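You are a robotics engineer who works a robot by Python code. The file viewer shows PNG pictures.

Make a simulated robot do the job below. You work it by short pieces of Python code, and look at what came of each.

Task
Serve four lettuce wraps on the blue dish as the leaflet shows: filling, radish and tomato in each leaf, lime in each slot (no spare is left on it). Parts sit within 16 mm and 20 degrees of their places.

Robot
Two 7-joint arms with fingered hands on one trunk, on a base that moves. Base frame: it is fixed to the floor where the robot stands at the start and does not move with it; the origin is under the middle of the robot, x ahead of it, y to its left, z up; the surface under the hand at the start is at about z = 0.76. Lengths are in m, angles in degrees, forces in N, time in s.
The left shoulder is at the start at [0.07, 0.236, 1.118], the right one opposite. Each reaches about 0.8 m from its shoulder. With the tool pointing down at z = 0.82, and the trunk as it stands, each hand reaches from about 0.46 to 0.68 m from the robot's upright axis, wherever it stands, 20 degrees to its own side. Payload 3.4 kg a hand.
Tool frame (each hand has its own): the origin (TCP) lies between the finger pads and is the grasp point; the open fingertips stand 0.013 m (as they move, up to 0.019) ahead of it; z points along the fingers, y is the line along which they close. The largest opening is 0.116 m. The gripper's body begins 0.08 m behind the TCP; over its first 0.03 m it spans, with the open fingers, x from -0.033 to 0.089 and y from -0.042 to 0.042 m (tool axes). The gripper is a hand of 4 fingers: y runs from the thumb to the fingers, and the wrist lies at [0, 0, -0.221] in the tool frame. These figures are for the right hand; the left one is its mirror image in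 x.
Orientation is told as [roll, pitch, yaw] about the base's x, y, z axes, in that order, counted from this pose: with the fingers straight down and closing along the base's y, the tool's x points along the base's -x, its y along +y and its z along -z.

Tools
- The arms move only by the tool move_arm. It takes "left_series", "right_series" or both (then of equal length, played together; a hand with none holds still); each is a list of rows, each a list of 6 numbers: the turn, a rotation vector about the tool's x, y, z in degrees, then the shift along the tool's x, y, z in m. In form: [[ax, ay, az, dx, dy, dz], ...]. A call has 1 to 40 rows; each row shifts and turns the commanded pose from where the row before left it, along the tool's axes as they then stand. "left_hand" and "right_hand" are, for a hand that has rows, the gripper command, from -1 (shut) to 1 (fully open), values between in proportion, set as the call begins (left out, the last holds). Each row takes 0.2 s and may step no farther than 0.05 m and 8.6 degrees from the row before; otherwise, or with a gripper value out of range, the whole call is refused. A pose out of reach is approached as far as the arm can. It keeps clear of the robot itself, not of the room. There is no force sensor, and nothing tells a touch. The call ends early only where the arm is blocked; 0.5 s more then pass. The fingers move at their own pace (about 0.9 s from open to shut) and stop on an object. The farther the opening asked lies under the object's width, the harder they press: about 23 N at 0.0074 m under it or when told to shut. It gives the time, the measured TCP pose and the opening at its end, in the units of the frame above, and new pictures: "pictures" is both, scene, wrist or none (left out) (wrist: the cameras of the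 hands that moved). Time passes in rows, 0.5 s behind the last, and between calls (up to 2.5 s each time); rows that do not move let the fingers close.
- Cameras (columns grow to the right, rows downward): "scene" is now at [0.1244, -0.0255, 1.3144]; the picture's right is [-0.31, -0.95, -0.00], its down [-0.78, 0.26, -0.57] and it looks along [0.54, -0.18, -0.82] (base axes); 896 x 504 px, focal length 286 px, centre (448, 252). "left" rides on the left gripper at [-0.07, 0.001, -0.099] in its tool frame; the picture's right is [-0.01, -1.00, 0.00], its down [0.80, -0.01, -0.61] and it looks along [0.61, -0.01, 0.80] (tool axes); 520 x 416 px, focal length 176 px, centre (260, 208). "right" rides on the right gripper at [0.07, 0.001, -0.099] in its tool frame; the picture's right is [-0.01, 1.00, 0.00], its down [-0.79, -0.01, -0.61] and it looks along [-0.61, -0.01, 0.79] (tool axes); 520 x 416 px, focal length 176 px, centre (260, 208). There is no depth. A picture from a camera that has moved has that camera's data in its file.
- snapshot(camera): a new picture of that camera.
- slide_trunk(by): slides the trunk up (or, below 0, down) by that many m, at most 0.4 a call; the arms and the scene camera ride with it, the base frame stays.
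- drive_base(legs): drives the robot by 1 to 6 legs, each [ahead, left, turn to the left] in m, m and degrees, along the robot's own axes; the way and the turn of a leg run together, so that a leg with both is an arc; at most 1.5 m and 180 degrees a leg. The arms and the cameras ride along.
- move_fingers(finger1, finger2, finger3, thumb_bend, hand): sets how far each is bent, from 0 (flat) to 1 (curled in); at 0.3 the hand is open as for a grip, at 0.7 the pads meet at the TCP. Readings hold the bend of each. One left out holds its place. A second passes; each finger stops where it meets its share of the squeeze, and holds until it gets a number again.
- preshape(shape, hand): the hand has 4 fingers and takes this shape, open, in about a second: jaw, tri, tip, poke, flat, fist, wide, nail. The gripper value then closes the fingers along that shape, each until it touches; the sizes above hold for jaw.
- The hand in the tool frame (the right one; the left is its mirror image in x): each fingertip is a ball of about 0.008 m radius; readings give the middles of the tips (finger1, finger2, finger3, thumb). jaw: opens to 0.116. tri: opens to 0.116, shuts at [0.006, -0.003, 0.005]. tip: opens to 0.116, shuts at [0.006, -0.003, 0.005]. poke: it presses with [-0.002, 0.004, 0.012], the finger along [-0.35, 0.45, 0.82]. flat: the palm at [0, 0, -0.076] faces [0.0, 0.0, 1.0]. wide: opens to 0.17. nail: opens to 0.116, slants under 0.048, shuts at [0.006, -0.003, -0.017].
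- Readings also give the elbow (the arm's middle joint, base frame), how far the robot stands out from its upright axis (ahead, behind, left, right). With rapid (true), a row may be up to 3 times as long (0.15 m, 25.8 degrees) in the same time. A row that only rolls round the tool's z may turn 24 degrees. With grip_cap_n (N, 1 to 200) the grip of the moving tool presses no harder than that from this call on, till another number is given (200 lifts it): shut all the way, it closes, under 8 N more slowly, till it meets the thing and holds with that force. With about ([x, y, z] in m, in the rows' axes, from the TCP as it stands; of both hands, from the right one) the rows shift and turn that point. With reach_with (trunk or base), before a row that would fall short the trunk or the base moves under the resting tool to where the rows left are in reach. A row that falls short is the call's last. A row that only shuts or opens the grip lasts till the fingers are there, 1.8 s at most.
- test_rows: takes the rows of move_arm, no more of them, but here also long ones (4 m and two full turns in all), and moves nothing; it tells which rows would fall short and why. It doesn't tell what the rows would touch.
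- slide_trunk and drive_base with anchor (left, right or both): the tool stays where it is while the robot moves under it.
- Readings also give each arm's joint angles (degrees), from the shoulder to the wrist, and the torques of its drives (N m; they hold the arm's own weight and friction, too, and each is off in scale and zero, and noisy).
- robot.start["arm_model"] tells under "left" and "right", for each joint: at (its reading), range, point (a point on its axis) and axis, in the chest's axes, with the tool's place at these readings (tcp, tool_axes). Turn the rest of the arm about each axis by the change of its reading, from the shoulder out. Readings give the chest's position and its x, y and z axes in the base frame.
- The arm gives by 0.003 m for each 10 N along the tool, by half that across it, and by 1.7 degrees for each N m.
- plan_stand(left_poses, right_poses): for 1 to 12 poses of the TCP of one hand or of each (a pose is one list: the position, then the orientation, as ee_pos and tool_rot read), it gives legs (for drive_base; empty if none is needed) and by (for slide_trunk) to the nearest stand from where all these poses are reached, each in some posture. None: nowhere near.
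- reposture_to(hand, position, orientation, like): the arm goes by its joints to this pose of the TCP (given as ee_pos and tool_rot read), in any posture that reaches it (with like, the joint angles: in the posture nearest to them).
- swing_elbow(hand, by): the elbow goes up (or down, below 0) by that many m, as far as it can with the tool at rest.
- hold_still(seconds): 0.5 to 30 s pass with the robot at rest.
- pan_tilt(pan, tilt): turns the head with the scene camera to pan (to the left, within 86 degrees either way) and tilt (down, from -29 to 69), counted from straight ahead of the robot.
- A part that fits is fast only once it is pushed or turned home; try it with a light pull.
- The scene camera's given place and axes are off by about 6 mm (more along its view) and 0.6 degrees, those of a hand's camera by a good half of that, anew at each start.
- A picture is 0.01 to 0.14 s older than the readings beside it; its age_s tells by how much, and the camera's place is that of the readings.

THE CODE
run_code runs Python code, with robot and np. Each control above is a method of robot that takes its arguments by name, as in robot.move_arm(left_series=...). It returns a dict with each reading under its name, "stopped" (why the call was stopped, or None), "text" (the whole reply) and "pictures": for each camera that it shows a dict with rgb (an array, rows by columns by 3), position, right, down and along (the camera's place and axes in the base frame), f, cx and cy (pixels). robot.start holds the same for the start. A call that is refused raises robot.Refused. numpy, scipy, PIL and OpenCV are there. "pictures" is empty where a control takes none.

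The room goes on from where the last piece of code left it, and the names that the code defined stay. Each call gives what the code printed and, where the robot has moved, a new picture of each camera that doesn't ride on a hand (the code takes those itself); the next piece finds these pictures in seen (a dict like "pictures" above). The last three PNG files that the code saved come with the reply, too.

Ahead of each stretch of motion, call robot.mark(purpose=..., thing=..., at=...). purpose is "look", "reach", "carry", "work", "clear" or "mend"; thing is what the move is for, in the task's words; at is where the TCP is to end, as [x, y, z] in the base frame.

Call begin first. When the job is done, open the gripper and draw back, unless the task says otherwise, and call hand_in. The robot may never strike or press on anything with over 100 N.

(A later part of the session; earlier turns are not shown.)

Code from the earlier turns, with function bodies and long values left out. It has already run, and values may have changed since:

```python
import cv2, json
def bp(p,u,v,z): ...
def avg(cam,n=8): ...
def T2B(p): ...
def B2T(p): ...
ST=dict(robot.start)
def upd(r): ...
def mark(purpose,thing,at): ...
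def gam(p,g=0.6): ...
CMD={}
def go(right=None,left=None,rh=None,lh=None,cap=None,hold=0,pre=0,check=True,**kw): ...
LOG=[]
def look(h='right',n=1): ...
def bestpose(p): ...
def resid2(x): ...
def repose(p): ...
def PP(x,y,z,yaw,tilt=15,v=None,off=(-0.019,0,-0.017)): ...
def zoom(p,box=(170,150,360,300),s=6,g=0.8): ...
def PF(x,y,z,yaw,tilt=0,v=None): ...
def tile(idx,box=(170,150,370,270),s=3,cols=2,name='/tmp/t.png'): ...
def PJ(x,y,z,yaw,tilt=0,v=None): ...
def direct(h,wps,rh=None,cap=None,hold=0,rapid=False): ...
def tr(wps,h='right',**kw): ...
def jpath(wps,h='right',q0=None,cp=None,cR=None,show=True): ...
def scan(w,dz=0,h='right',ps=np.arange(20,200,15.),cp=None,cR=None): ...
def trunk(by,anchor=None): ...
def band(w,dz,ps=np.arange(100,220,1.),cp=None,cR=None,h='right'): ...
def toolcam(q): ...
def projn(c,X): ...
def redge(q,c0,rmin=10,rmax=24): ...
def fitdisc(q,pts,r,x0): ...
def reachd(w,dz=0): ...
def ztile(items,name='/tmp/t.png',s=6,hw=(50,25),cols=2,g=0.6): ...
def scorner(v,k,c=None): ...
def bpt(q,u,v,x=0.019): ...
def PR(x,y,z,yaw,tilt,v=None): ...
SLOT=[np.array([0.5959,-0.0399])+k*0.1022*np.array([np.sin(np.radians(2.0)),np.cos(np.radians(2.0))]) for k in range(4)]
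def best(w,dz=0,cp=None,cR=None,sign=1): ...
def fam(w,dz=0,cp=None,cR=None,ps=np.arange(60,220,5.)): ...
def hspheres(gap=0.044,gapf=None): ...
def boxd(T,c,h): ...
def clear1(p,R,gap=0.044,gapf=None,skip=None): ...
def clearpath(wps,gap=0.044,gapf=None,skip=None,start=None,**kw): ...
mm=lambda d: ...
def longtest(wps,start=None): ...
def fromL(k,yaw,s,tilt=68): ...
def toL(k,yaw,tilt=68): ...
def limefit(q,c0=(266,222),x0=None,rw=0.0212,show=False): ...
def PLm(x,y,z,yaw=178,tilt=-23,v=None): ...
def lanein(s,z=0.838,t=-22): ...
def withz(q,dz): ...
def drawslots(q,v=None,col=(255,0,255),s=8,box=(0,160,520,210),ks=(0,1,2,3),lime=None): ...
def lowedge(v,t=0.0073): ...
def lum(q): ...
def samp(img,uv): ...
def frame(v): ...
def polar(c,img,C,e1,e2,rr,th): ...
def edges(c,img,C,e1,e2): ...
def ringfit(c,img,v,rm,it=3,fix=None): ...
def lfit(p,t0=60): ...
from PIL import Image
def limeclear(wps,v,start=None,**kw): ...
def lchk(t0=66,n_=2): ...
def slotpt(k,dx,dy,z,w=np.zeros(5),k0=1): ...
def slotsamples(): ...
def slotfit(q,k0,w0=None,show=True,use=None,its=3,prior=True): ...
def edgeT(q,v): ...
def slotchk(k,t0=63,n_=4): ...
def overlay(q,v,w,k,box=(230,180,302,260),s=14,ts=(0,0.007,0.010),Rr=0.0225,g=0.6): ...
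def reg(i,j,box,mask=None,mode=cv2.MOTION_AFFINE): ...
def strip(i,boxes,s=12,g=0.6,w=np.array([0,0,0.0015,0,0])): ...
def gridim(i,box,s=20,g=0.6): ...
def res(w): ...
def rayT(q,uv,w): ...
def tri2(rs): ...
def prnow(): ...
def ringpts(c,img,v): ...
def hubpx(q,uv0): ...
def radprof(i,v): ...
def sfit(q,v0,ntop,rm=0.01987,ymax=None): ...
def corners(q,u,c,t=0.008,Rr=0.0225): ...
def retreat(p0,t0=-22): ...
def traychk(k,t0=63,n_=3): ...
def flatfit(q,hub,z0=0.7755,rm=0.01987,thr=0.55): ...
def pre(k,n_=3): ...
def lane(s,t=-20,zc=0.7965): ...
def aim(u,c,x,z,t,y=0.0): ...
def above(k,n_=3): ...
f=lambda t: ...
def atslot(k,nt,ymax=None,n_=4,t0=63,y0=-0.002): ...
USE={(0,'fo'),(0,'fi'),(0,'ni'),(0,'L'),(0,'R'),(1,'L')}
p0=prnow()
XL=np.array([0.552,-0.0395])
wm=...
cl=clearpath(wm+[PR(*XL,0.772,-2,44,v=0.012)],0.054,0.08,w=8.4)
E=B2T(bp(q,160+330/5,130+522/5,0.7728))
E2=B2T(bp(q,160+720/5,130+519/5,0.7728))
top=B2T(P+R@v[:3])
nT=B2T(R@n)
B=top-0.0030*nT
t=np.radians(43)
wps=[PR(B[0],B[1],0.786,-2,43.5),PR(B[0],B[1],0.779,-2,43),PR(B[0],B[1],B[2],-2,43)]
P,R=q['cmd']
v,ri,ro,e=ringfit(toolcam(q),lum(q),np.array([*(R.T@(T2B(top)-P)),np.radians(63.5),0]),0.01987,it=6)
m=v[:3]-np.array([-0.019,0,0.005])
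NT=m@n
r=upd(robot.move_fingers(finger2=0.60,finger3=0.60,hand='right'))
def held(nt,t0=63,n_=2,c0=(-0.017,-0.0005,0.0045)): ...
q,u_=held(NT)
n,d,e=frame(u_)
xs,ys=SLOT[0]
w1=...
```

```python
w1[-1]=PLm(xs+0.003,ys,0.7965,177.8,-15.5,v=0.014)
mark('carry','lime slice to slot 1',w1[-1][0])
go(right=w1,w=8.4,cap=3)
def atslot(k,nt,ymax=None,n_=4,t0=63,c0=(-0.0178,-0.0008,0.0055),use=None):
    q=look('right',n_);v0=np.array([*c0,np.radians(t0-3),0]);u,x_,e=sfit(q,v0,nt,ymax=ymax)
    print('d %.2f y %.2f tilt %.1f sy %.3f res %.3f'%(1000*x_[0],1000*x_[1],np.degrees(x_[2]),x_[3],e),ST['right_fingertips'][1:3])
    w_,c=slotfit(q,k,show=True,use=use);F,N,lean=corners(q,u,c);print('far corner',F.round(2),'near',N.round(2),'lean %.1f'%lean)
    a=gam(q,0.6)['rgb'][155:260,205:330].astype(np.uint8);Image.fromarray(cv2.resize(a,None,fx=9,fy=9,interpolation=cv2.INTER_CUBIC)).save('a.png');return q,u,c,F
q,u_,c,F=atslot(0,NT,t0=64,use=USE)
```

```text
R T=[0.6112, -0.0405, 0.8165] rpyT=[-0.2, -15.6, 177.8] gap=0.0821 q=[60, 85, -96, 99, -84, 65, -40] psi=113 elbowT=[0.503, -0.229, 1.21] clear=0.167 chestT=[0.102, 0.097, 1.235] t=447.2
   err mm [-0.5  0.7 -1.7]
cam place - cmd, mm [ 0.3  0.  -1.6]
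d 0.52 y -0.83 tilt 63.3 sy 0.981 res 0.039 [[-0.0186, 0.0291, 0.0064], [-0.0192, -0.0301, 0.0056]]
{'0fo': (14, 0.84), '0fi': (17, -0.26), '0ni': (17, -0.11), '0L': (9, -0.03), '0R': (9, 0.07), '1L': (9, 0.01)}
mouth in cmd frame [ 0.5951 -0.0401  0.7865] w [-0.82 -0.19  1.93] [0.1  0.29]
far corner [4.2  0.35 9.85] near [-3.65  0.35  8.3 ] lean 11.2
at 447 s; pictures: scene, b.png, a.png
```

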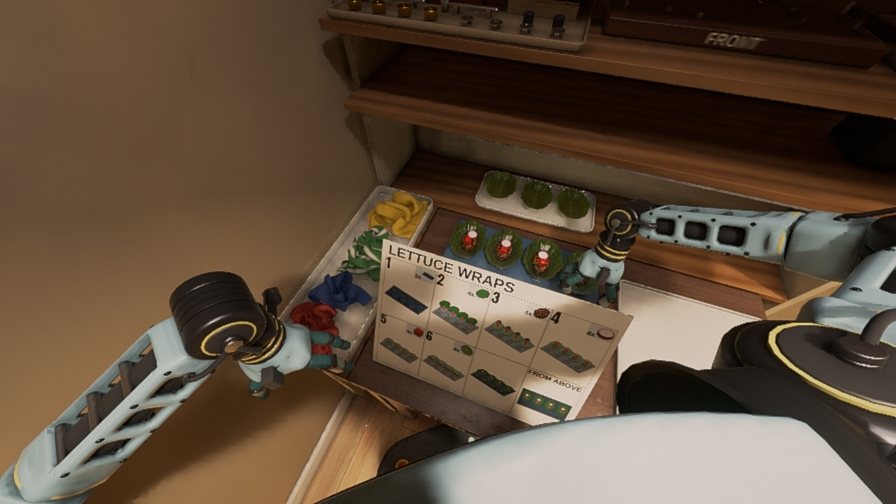

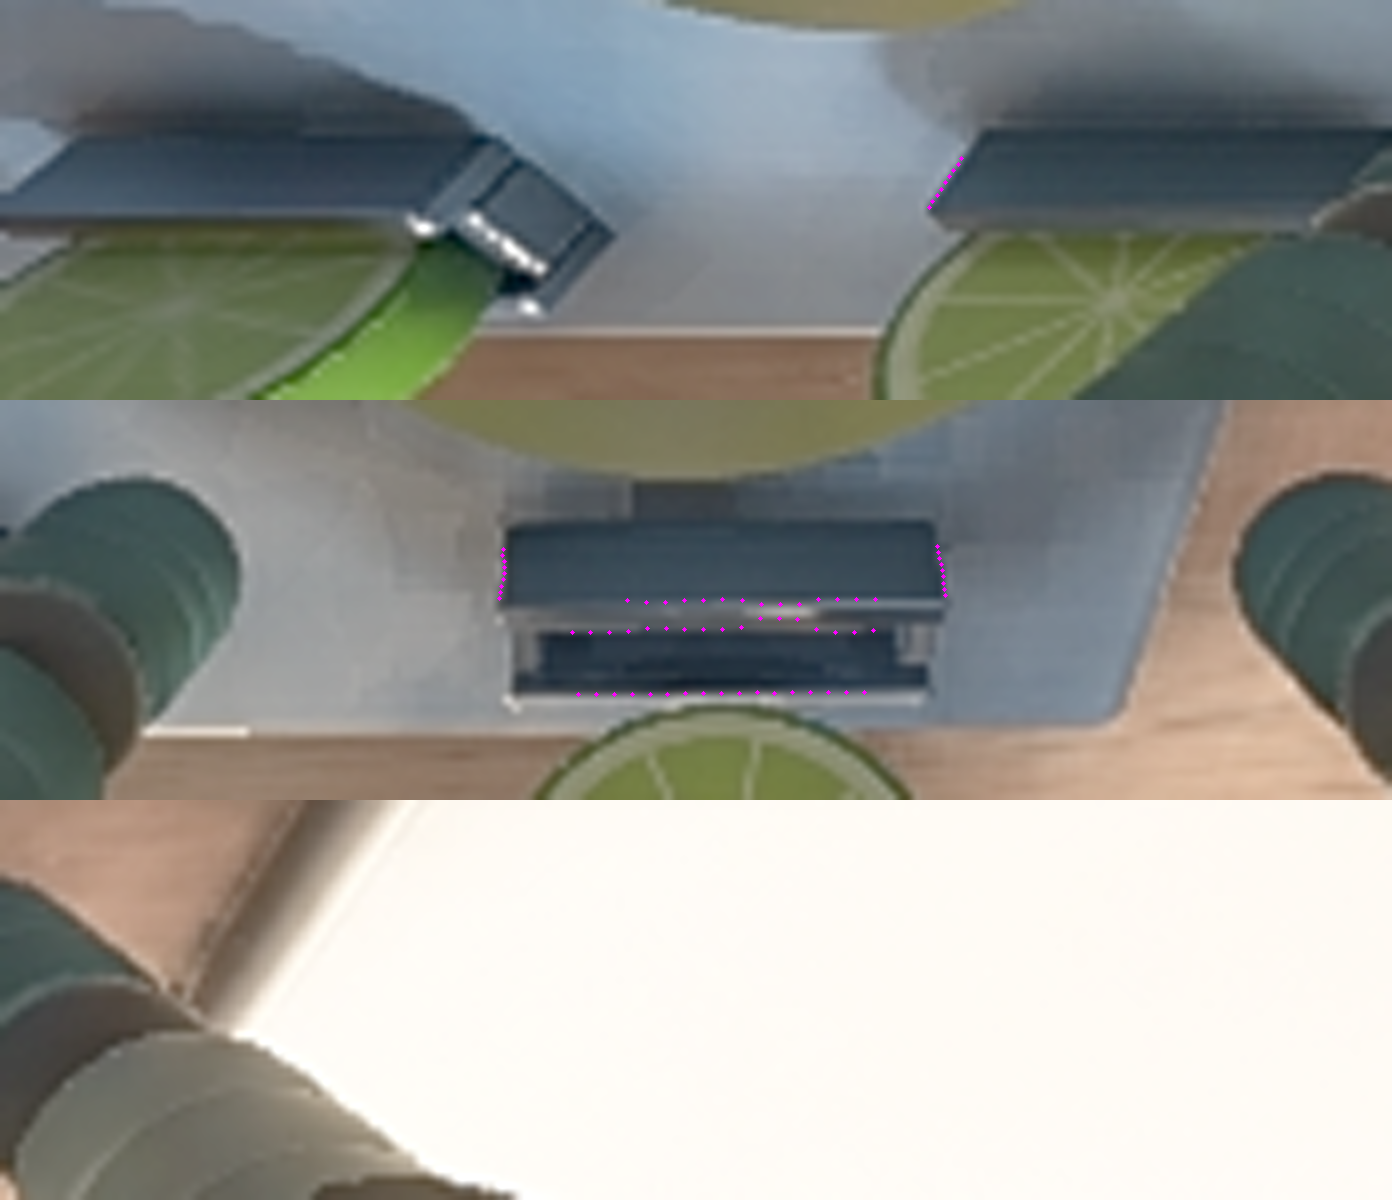

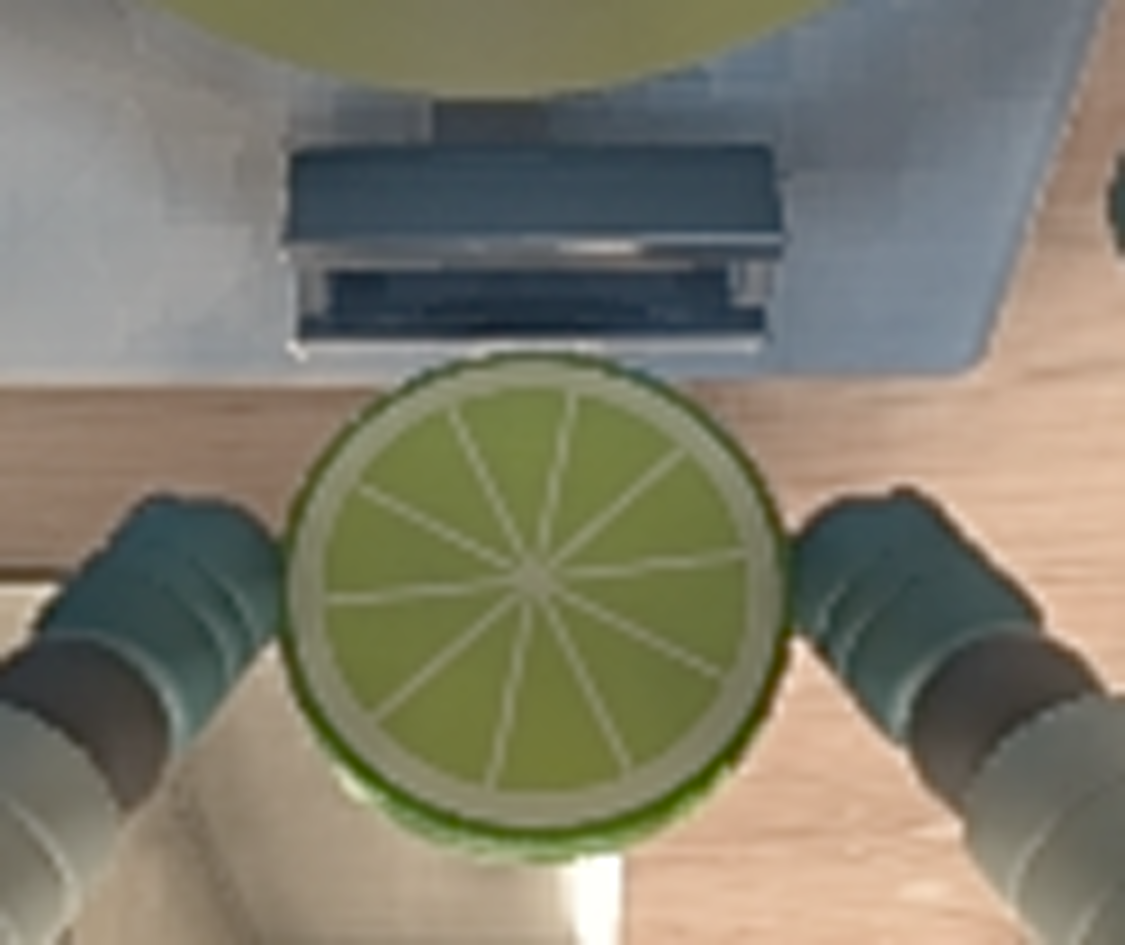

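```python
wps=[aim(u_,c,4.2,5.8,-15.5,0.2),aim(u_,c,4.2,2.5,-15.5)]
mark('carry','lime slice into slot 1',wps[-1][0])
direct('right',wps)
q,u_,c,F=atslot(0,NT,t0=63,use=USE)
print(hubpx(LOG[-2],(264.4,219))[0],hubpx(LOG[-1],(264.4,219))[0])
```

```text
R T=[0.6127, -0.0391, 0.8104] rpyT=[-0.2, -15.5, 177.8] gap=0.0821 q=[60, 84, -97, 97, -84, 63, -41] psi=113 elbowT=[0.506, -0.225, 1.208] clear=0.166 chestT=[0.103, 0.096, 1.239] t=448.0
   err mm [ 1.1  2.5 -0.4] tips [[0.0192, 0.0492, 0.0046], [-0.0186, 0.0291, 0.0064], [-0.0192, -0.0301, 0.0056], [0.0179, -0.0472, 0.0048]]
cam place - cmd, mm [ 0.3  0.6 -1.6]
d 0.57 y -0.83 tilt 62.8 sy 0.980 res 0.049 [[-0.0186, 0.0291, 0.0064], [-0.0192, -0.0301, 0.0056]]
{'0fo': (16, 0.25), '0fi': (17, -0.33), '0ni': (5, -0.05), '0L': (9, 0.05), '0R': (9, -0.0), '1L': (9, -0.01)}
mouth in cmd frame [ 0.5947 -0.0407  0.786 ] w [-1.23 -0.81  1.4 ] [0.08 0.27]
far corner [4.78 0.64 3.04] near [-3.06  0.64  1.42] lean 11.7
[264.41533318 219.30009763] [264.41003515 219.30001529]
at 448 s; pictures: scene, b.png, a.png
```

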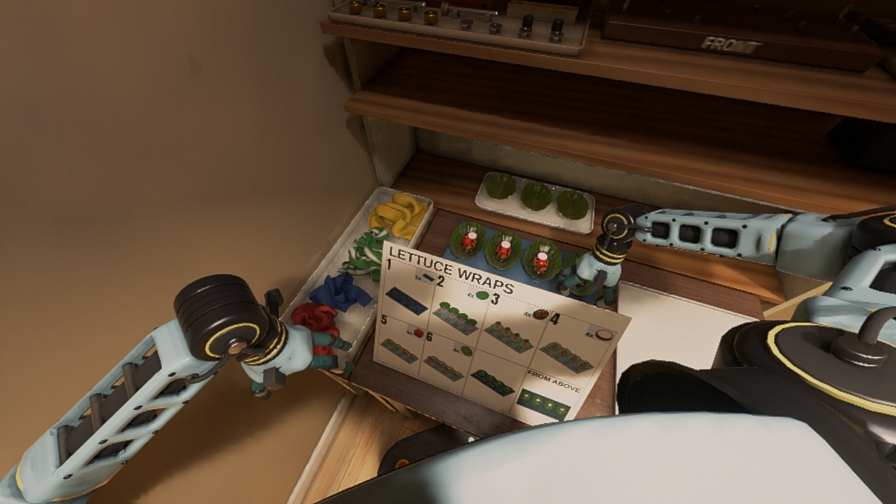

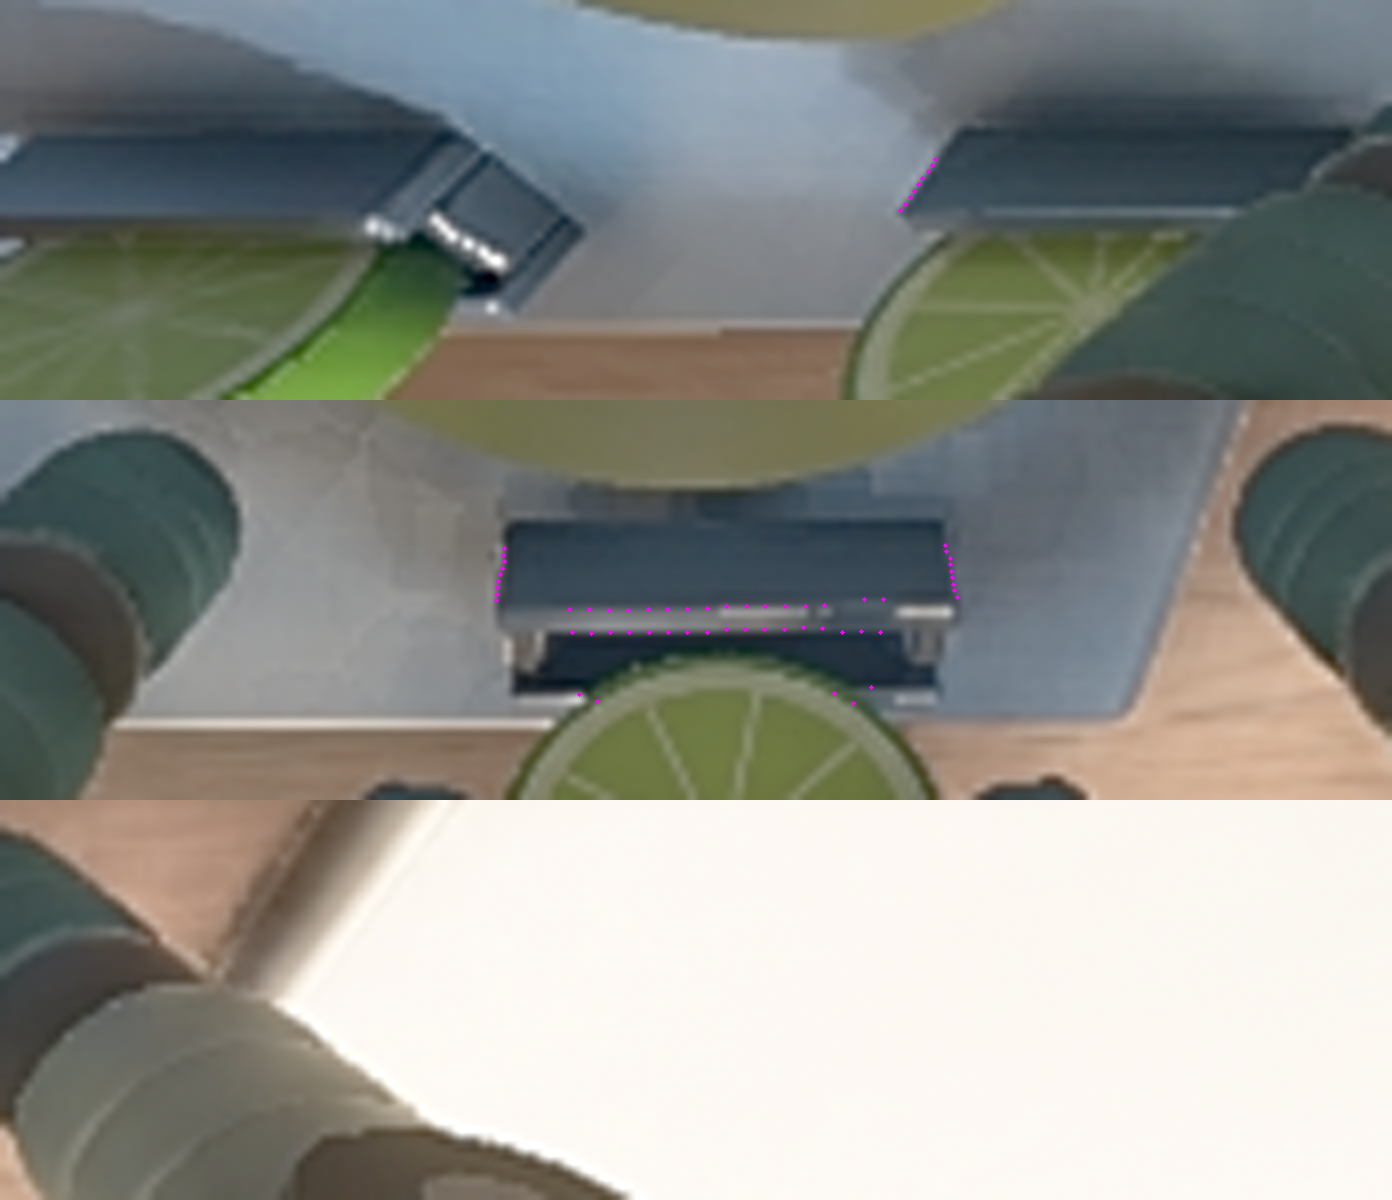

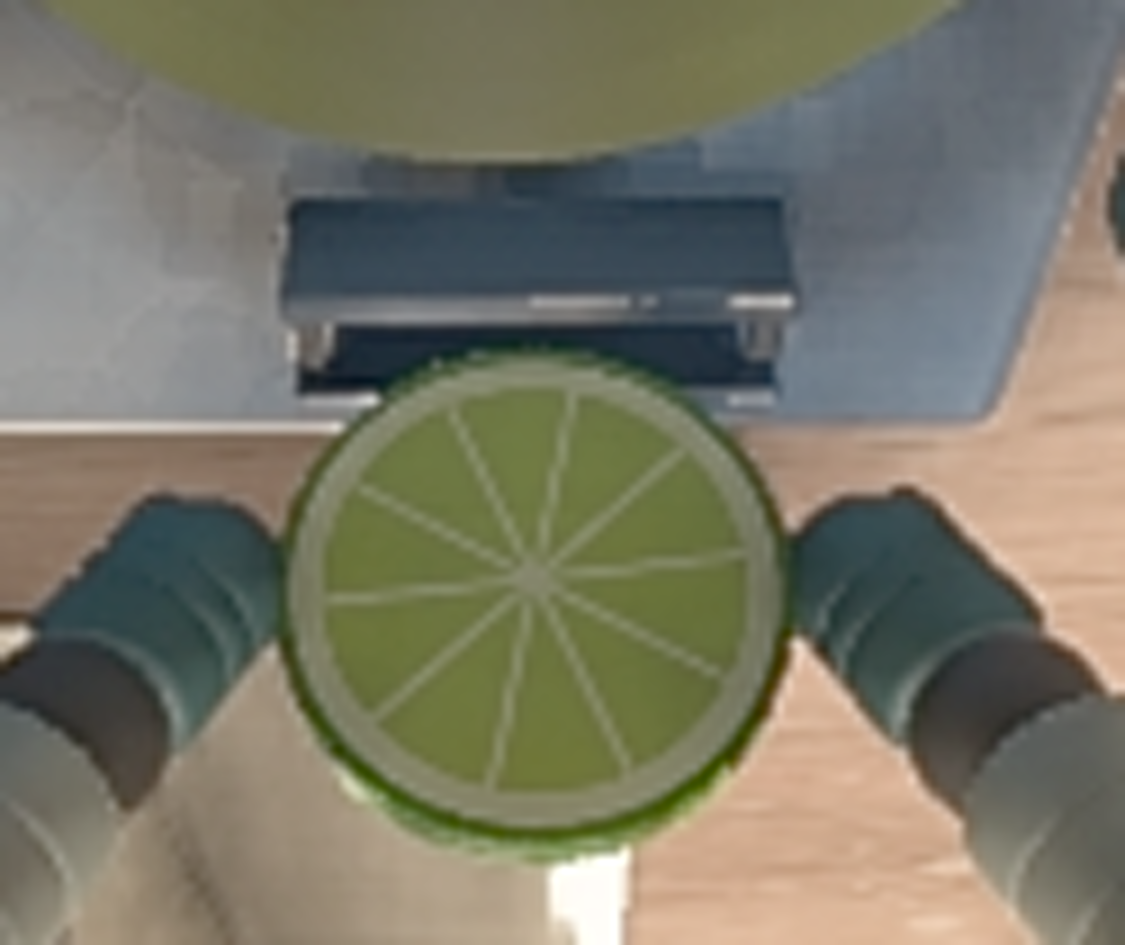

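```python
wps=[aim(u_,c,4.2,1.4,-15.5,0.3),aim(u_,c,3.4,1.1,-15.5,0),aim(u_,c,3.3,-0.8,-15.5,-0.2)]
direct('right',wps)
q,u_,c,F=atslot(0,NT,t0=62,use=USE,ymax=198)
try: print(hubpx(LOG[-2],(264.4,219))[0],hubpx(LOG[-1],(264.4,219))[0])
except Exception as e: print('hub',e)
```

```text
R T=[0.6106, -0.0413, 0.8063] rpyT=[-0.2, -15.5, 177.7] gap=0.0821 q=[60, 84, -98, 97, -84, 62, -41] psi=113 elbowT=[0.508, -0.225, 1.205] clear=0.165 chestT=[0.103, 0.096, 1.239] t=449.2
   err mm [ 0.4  1.  -0.7] tips [[0.0192, 0.0492, 0.0046], [-0.0186, 0.0291, 0.0064], [-0.0192, -0.0301, 0.0056], [0.0179, -0.0472, 0.0048]]
cam place - cmd, mm [ 0.9 -1.2 -2.7]
d 0.56 y -0.84 tilt 60.8 sy 0.980 res 0.032 [[-0.0186, 0.0291, 0.0064], [-0.0192, -0.0301, 0.0056]]
{'0fo': (17, 0.01), '0fi': (8, 0.13), '0ni': (1, -1.15), '0L': (9, 0.04), '0R': (7, -0.04), '1L': (9, 0.02)}
mouth in cmd frame [ 0.5944 -0.0401  0.7862] w [-1.48 -0.16  1.56] [0.44 0.31]
far corner [ 4.33 -0.83 -0.68] near [-3.45 -0.84 -2.57] lean 13.7
[264.41003515 219.30001529] [264.4060446  219.40895566]
at 449 s; pictures: scene, b.png, a.png
```

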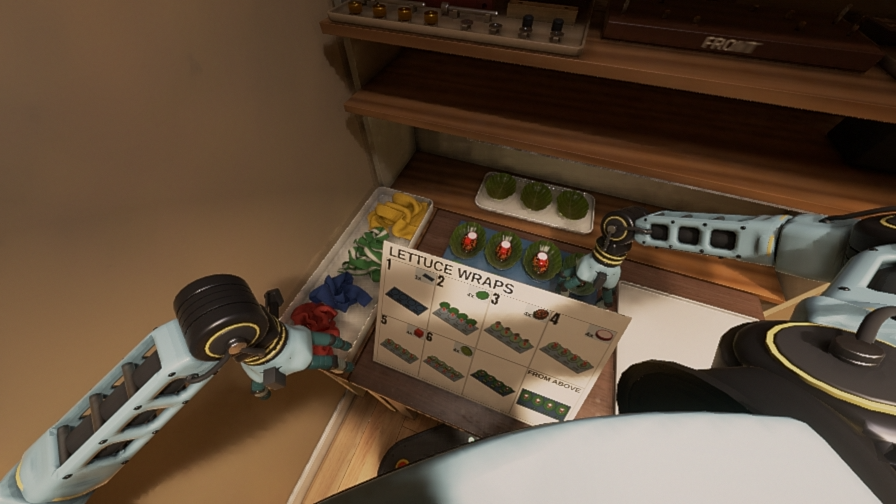

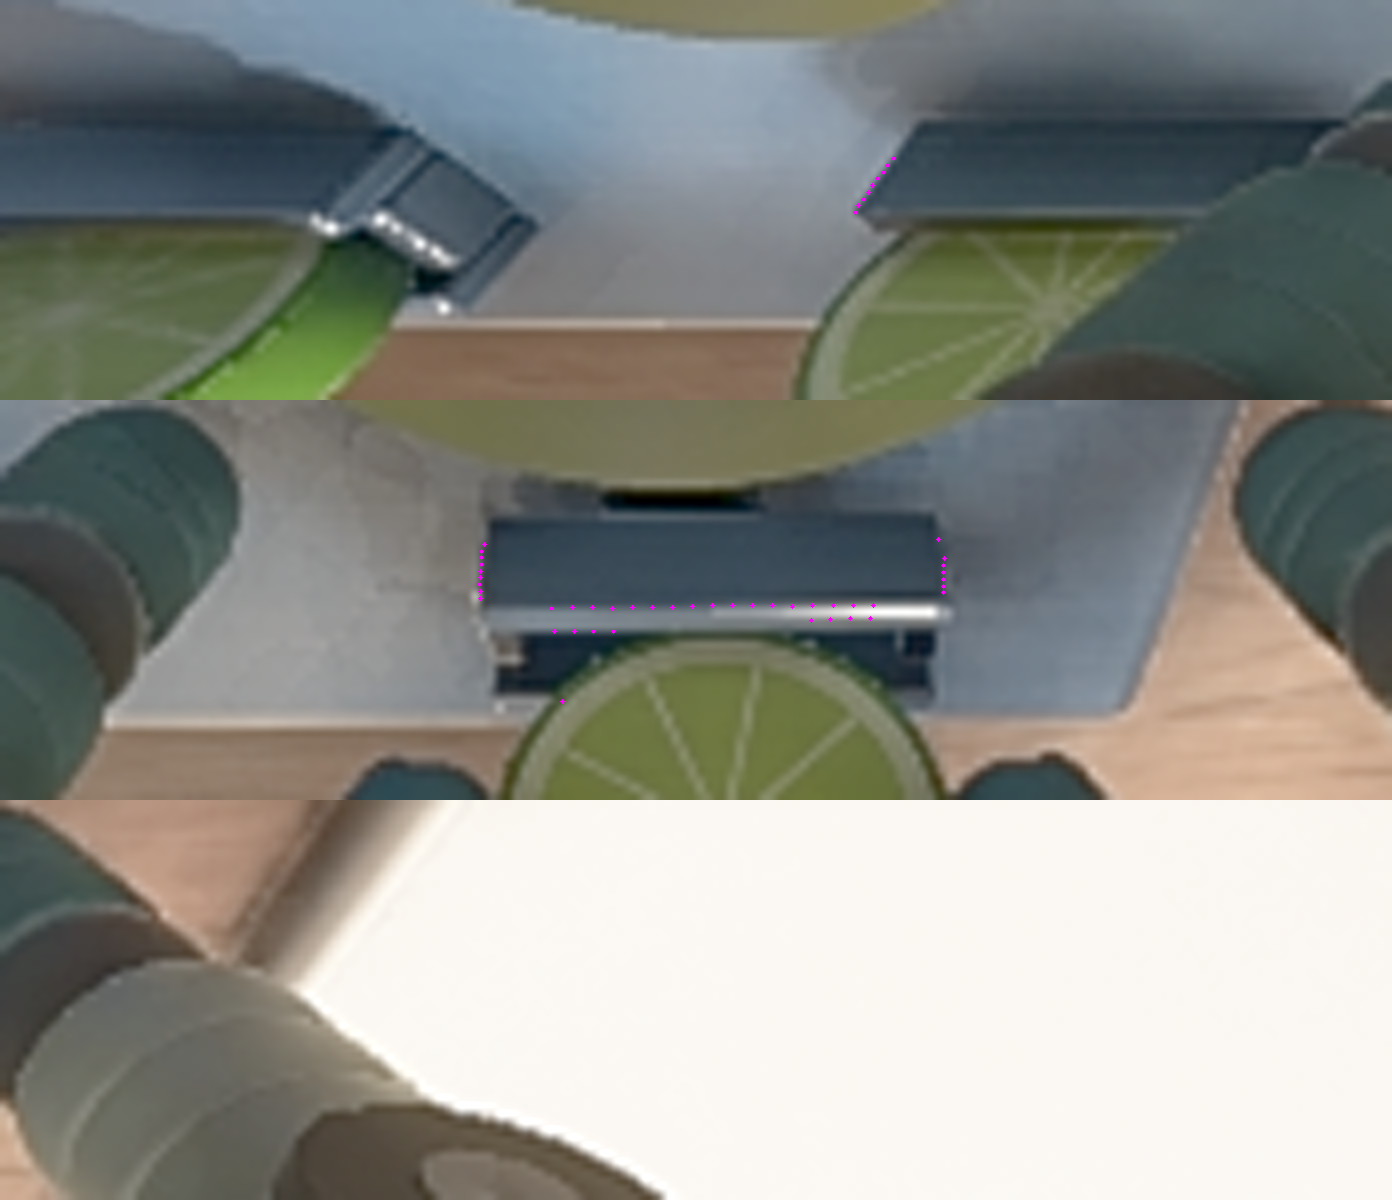

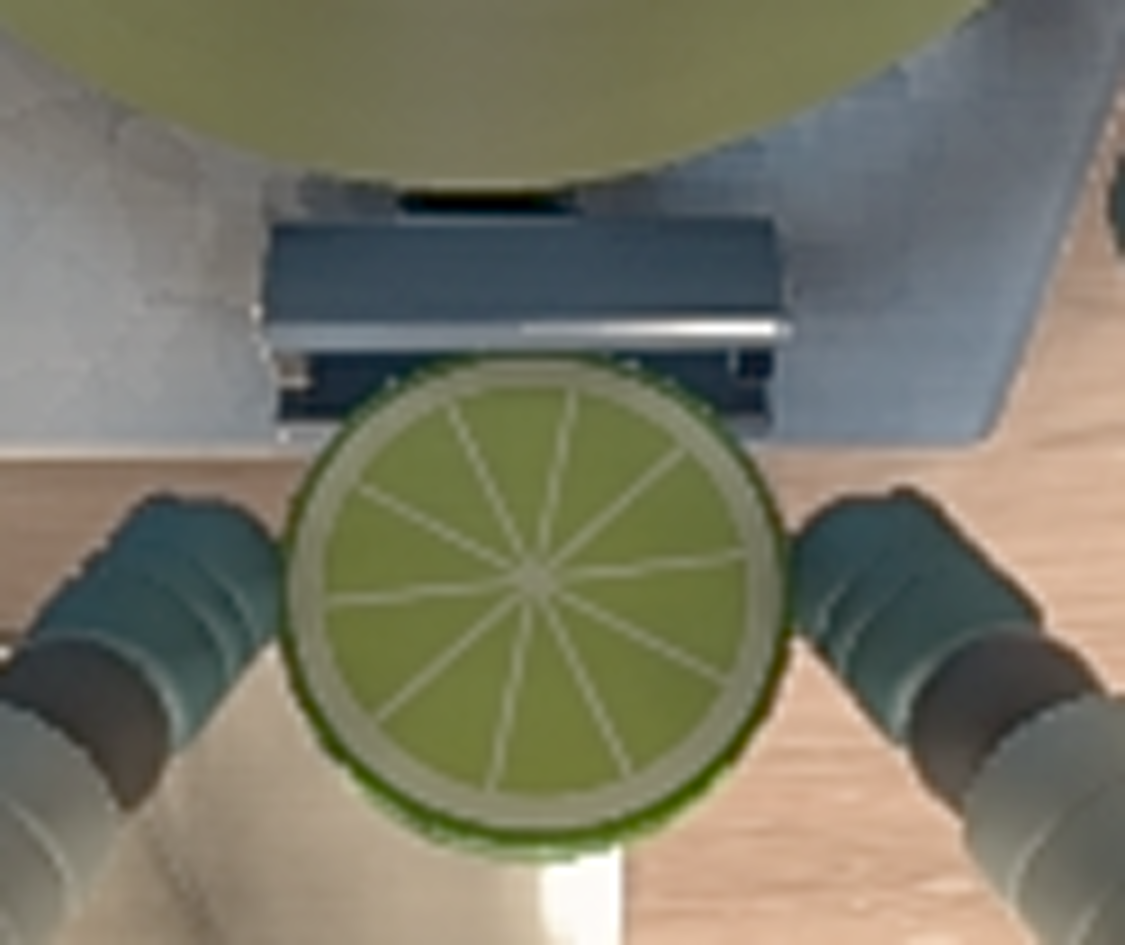

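```python
p0=prnow();print(p0.round(4))
wps=[PR(*(p0+np.array([0.0035*a,0.0007*f_,-0.0086*f_])),177.8,-15.5-4*f_) for a,f_ in ((0.27,0.33),(0.62,0.67),(1,1))]
print(clearpath(wps,0.043,0.08))
direct('right',wps)
q,u_=held(NT,63,c0=(-0.0178,-0.0008,0.0055))
```

```text
[ 0.5905 -0.0416  0.8072]
({'floor': (6, 2), 'rim': (48, 2), 'lime': (1000, 0), 'leaf': (12, 2), 'slot': (7, 2), 'stand': (29, 2), 'leaflet': (78, 0), 'shelf': (40, 1)}, 3)
R T=[0.6132, -0.0409, 0.7983] rpyT=[0.2, -19.6, 177.6] gap=0.0821 q=[59, 80, -97, 90, -80, 65, -45] psi=115 elbowT=[0.517, -0.21, 1.198] clear=0.170 chestT=[0.103, 0.097, 1.239] t=450.2
   err mm [-0.4  0.7  1.3] tips [[0.0192, 0.0492, 0.0046], [-0.0186, 0.0291, 0.0064], [-0.0192, -0.0301, 0.0056], [0.0179, -0.0472, 0.0048]]
cam place - cmd, mm [ 1.   0.7 -2.6]
d 0.39 y -0.85 tilt 64.5 sy 0.981 res 0.039 [[-0.0186, 0.0291, 0.0064], [-0.0192, -0.0301, 0.0056]]
at 450 s; pictures: scene, a.png
```

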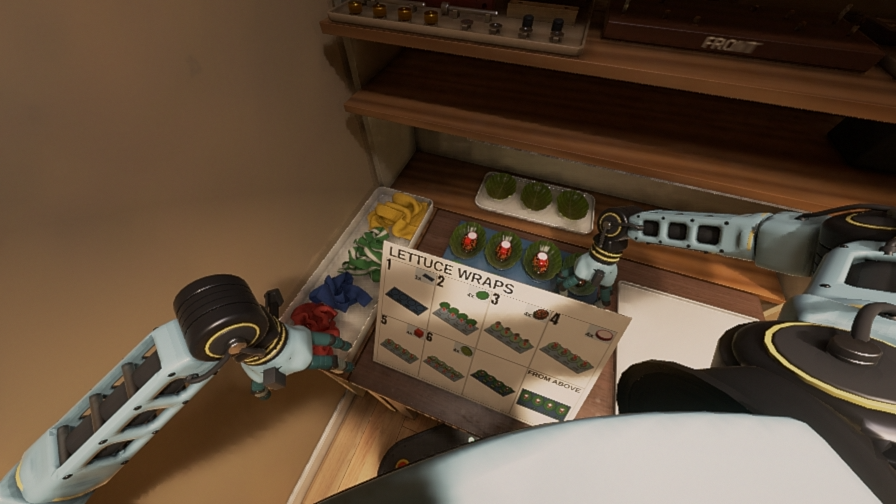

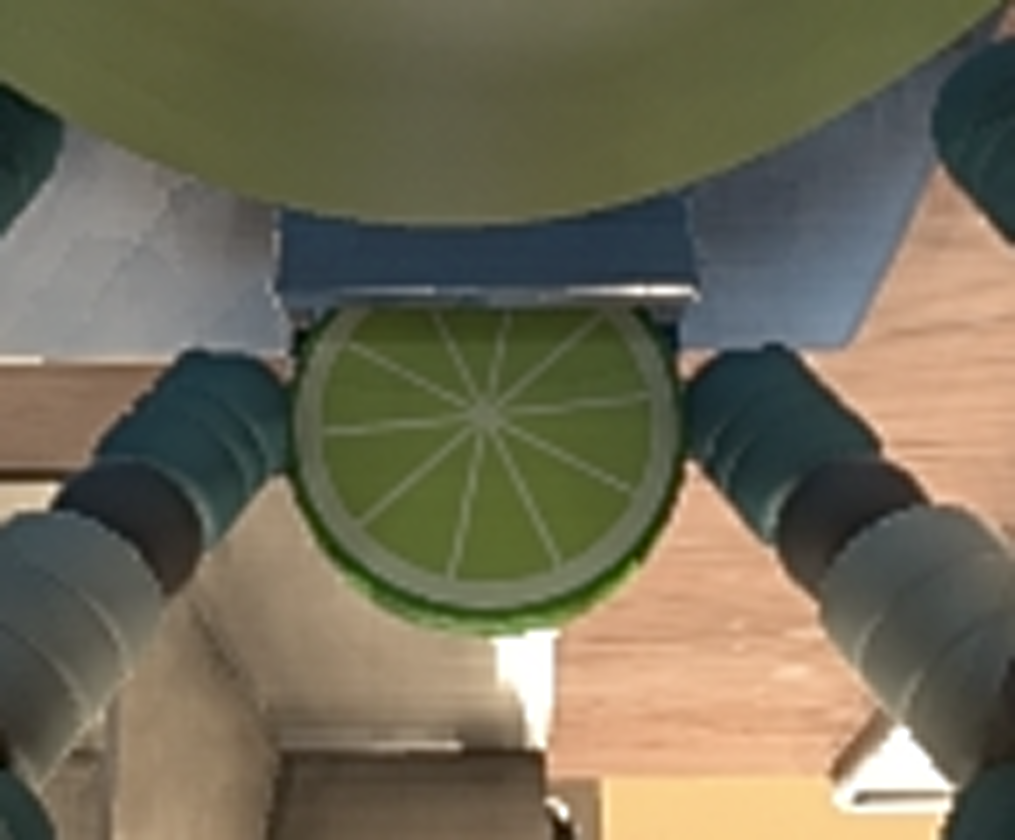

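```python
mark('clear','lime slice in slot 1',CMD['right'][0])
r=upd(robot.move_fingers(finger2=0.52,finger3=0.52,hand='right'))
print(ST['right_bend'],ST['right_fingertips'],ST['time_s'],r['stopped'])
q=look('right',2)
Image.fromarray(cv2.resize(gam(q,0.6)['rgb'][155:260,205:330],None,fx=9,fy=9,interpolation=cv2.INTER_CUBIC)).save('a.png')
STAND=[0,1,2,3]
```

```text
[0.42, 0.53, 0.53, 0.41] [[0.0192, 0.0492, 0.0046], [-0.0186, 0.0322, 0.0069], [-0.0196, -0.0332, 0.0047], [0.0179, -0.0472, 0.0048]] 451.1 None
cam place - cmd, mm [ 1.   0.7 -2.5]
at 451 s; pictures: scene, a.png
```

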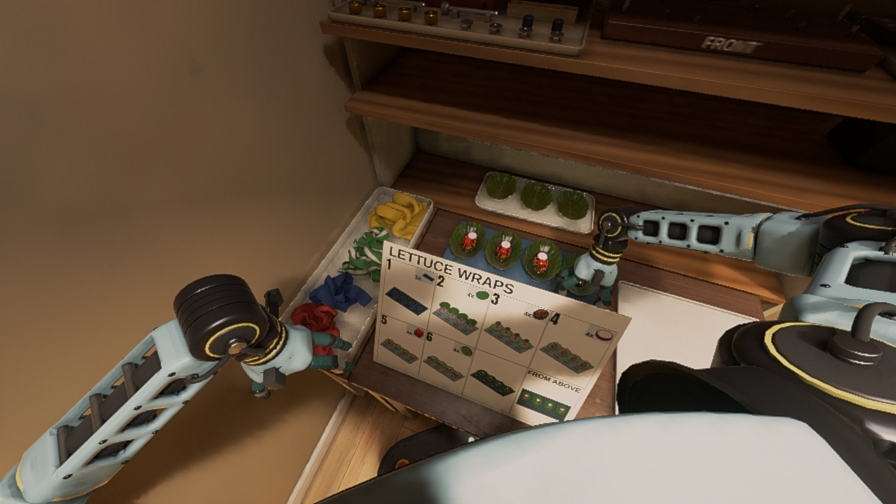

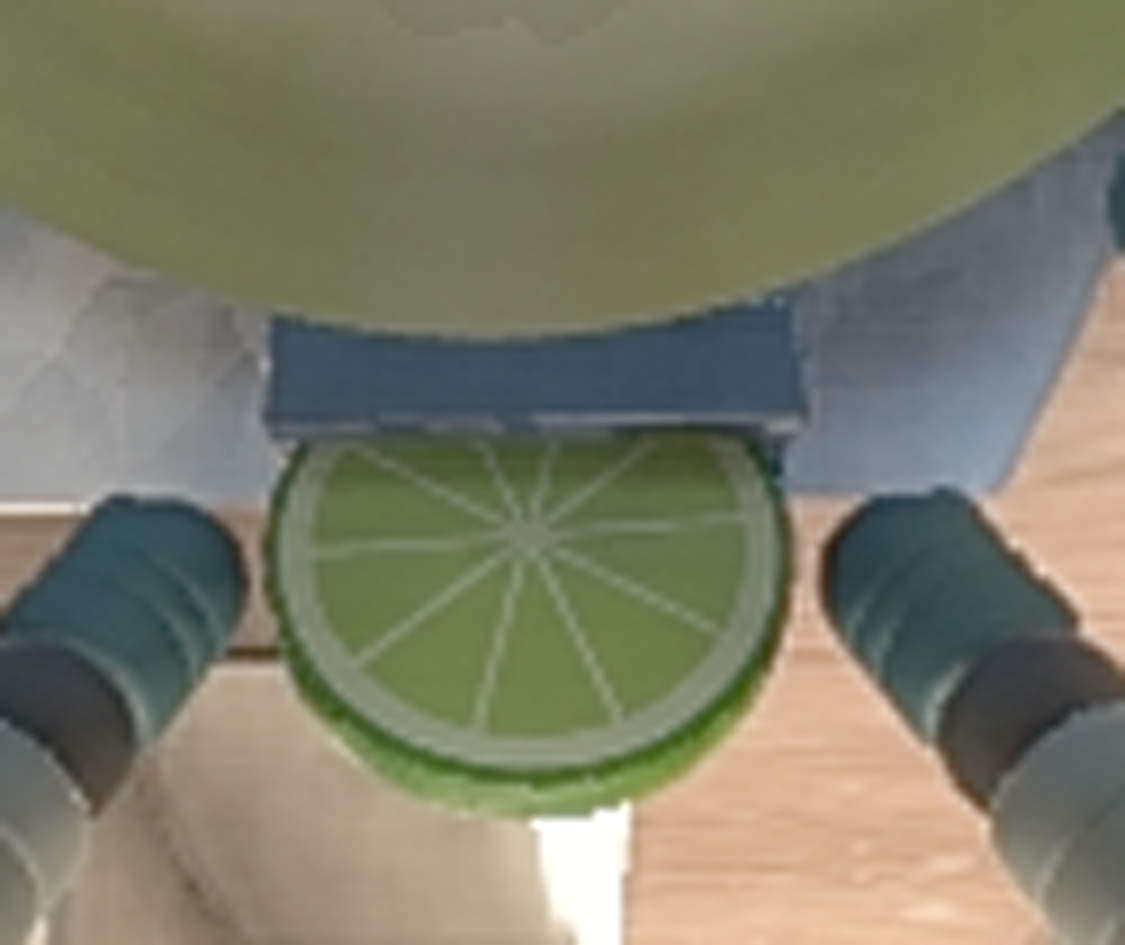

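```python
p0=prnow()
wr=[PR(p0[0]-0.001,p0[1],p0[2]+0.014,178,-18,v=0.014),PR(p0[0]-0.008,p0[1]-0.002,0.842,178,-12,v=0.03)]
wf=[PR(0.59,-0.10,0.87,160,-5),PR(0.60,-0.19,0.895,125,0),PR(0.60,-0.26,0.90,100,0)]
print(tr(wr+wf));print(clearpath(wr,0.05,0.08));print(clearpath(wf,0.116,0.116,start=wr[-1][:2]))
mark('clear','served dish',wf[-1][0])
go(right=wr,cap=200)
qa=look('right',4)
Image.fromarray(cv2.resize(gam(qa,0.7)['rgb'][0:300],None,fx=2.6,fy=2.6,interpolation=cv2.INTER_CUBIC)).save('a.png')
go(right=wf,rh=1)
qb=look('right',4)
Image.fromarray(cv2.resize(gam(qb,0.7)['rgb'][150:330,150:370],None,fx=6,fy=6,interpolation=cv2.INTER_CUBIC)).save('b.png')
sc=avg('scene',6)
Image.fromarray(cv2.resize(gam(sc,0.7)['rgb'][160:330,420:640],None,fx=6,fy=6,interpolation=cv2.INTER_CUBIC)).save('c.png')
print(ST['right_shape'],ST['right_finger_gap'])
```

```text
14 rows: every row is in reach
({'floor': (11, 0), 'rim': (50, 0), 'lime': (1000, 0), 'leaf': (13, 0), 'slot': (12, 0), 'stand': (3, 0), 'leaflet': (78, 3), 'shelf': (32, 1)}, 4)
({'floor': (59, 0), 'rim': (62, 0), 'lime': (1000, 0), 'leaf': (37, 0), 'slot': (55, 0), 'stand': (39, 0), 'leaflet': (83, 0), 'shelf': (43, 0)}, 12)
R T=[0.6057, -0.0426, 0.8411] rpyT=[0.2, -12.0, 178.0] gap=0.0821 q=[61, 90, -95, 107, -89, 65, -36] psi=110 elbowT=[0.49, -0.244, 1.223] clear=0.164 chestT=[0.102, 0.096, 1.239] t=452.6
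   err mm [ 0.1  1.  -1.8]
cam place - cmd, mm [-1.4  0.3 -1.6]
R T=[0.6022, -0.2775, 0.9043] rpyT=[0.1, 0.0, 100.0] gap=0.1162 q=[68, 127, -102, 106, -84, 58, 4] psi=118 elbowT=[0.345, -0.31, 1.28] clear=0.271 chestT=[0.102, 0.094, 1.237] t=456.1
   err mm [-1.1  1.2 -0.7]
cam place - cmd, mm [ 0.5  1.8 -2. ]
jaw 0.1162
at 456 s; pictures: scene, a.png, b.png, c.png
```

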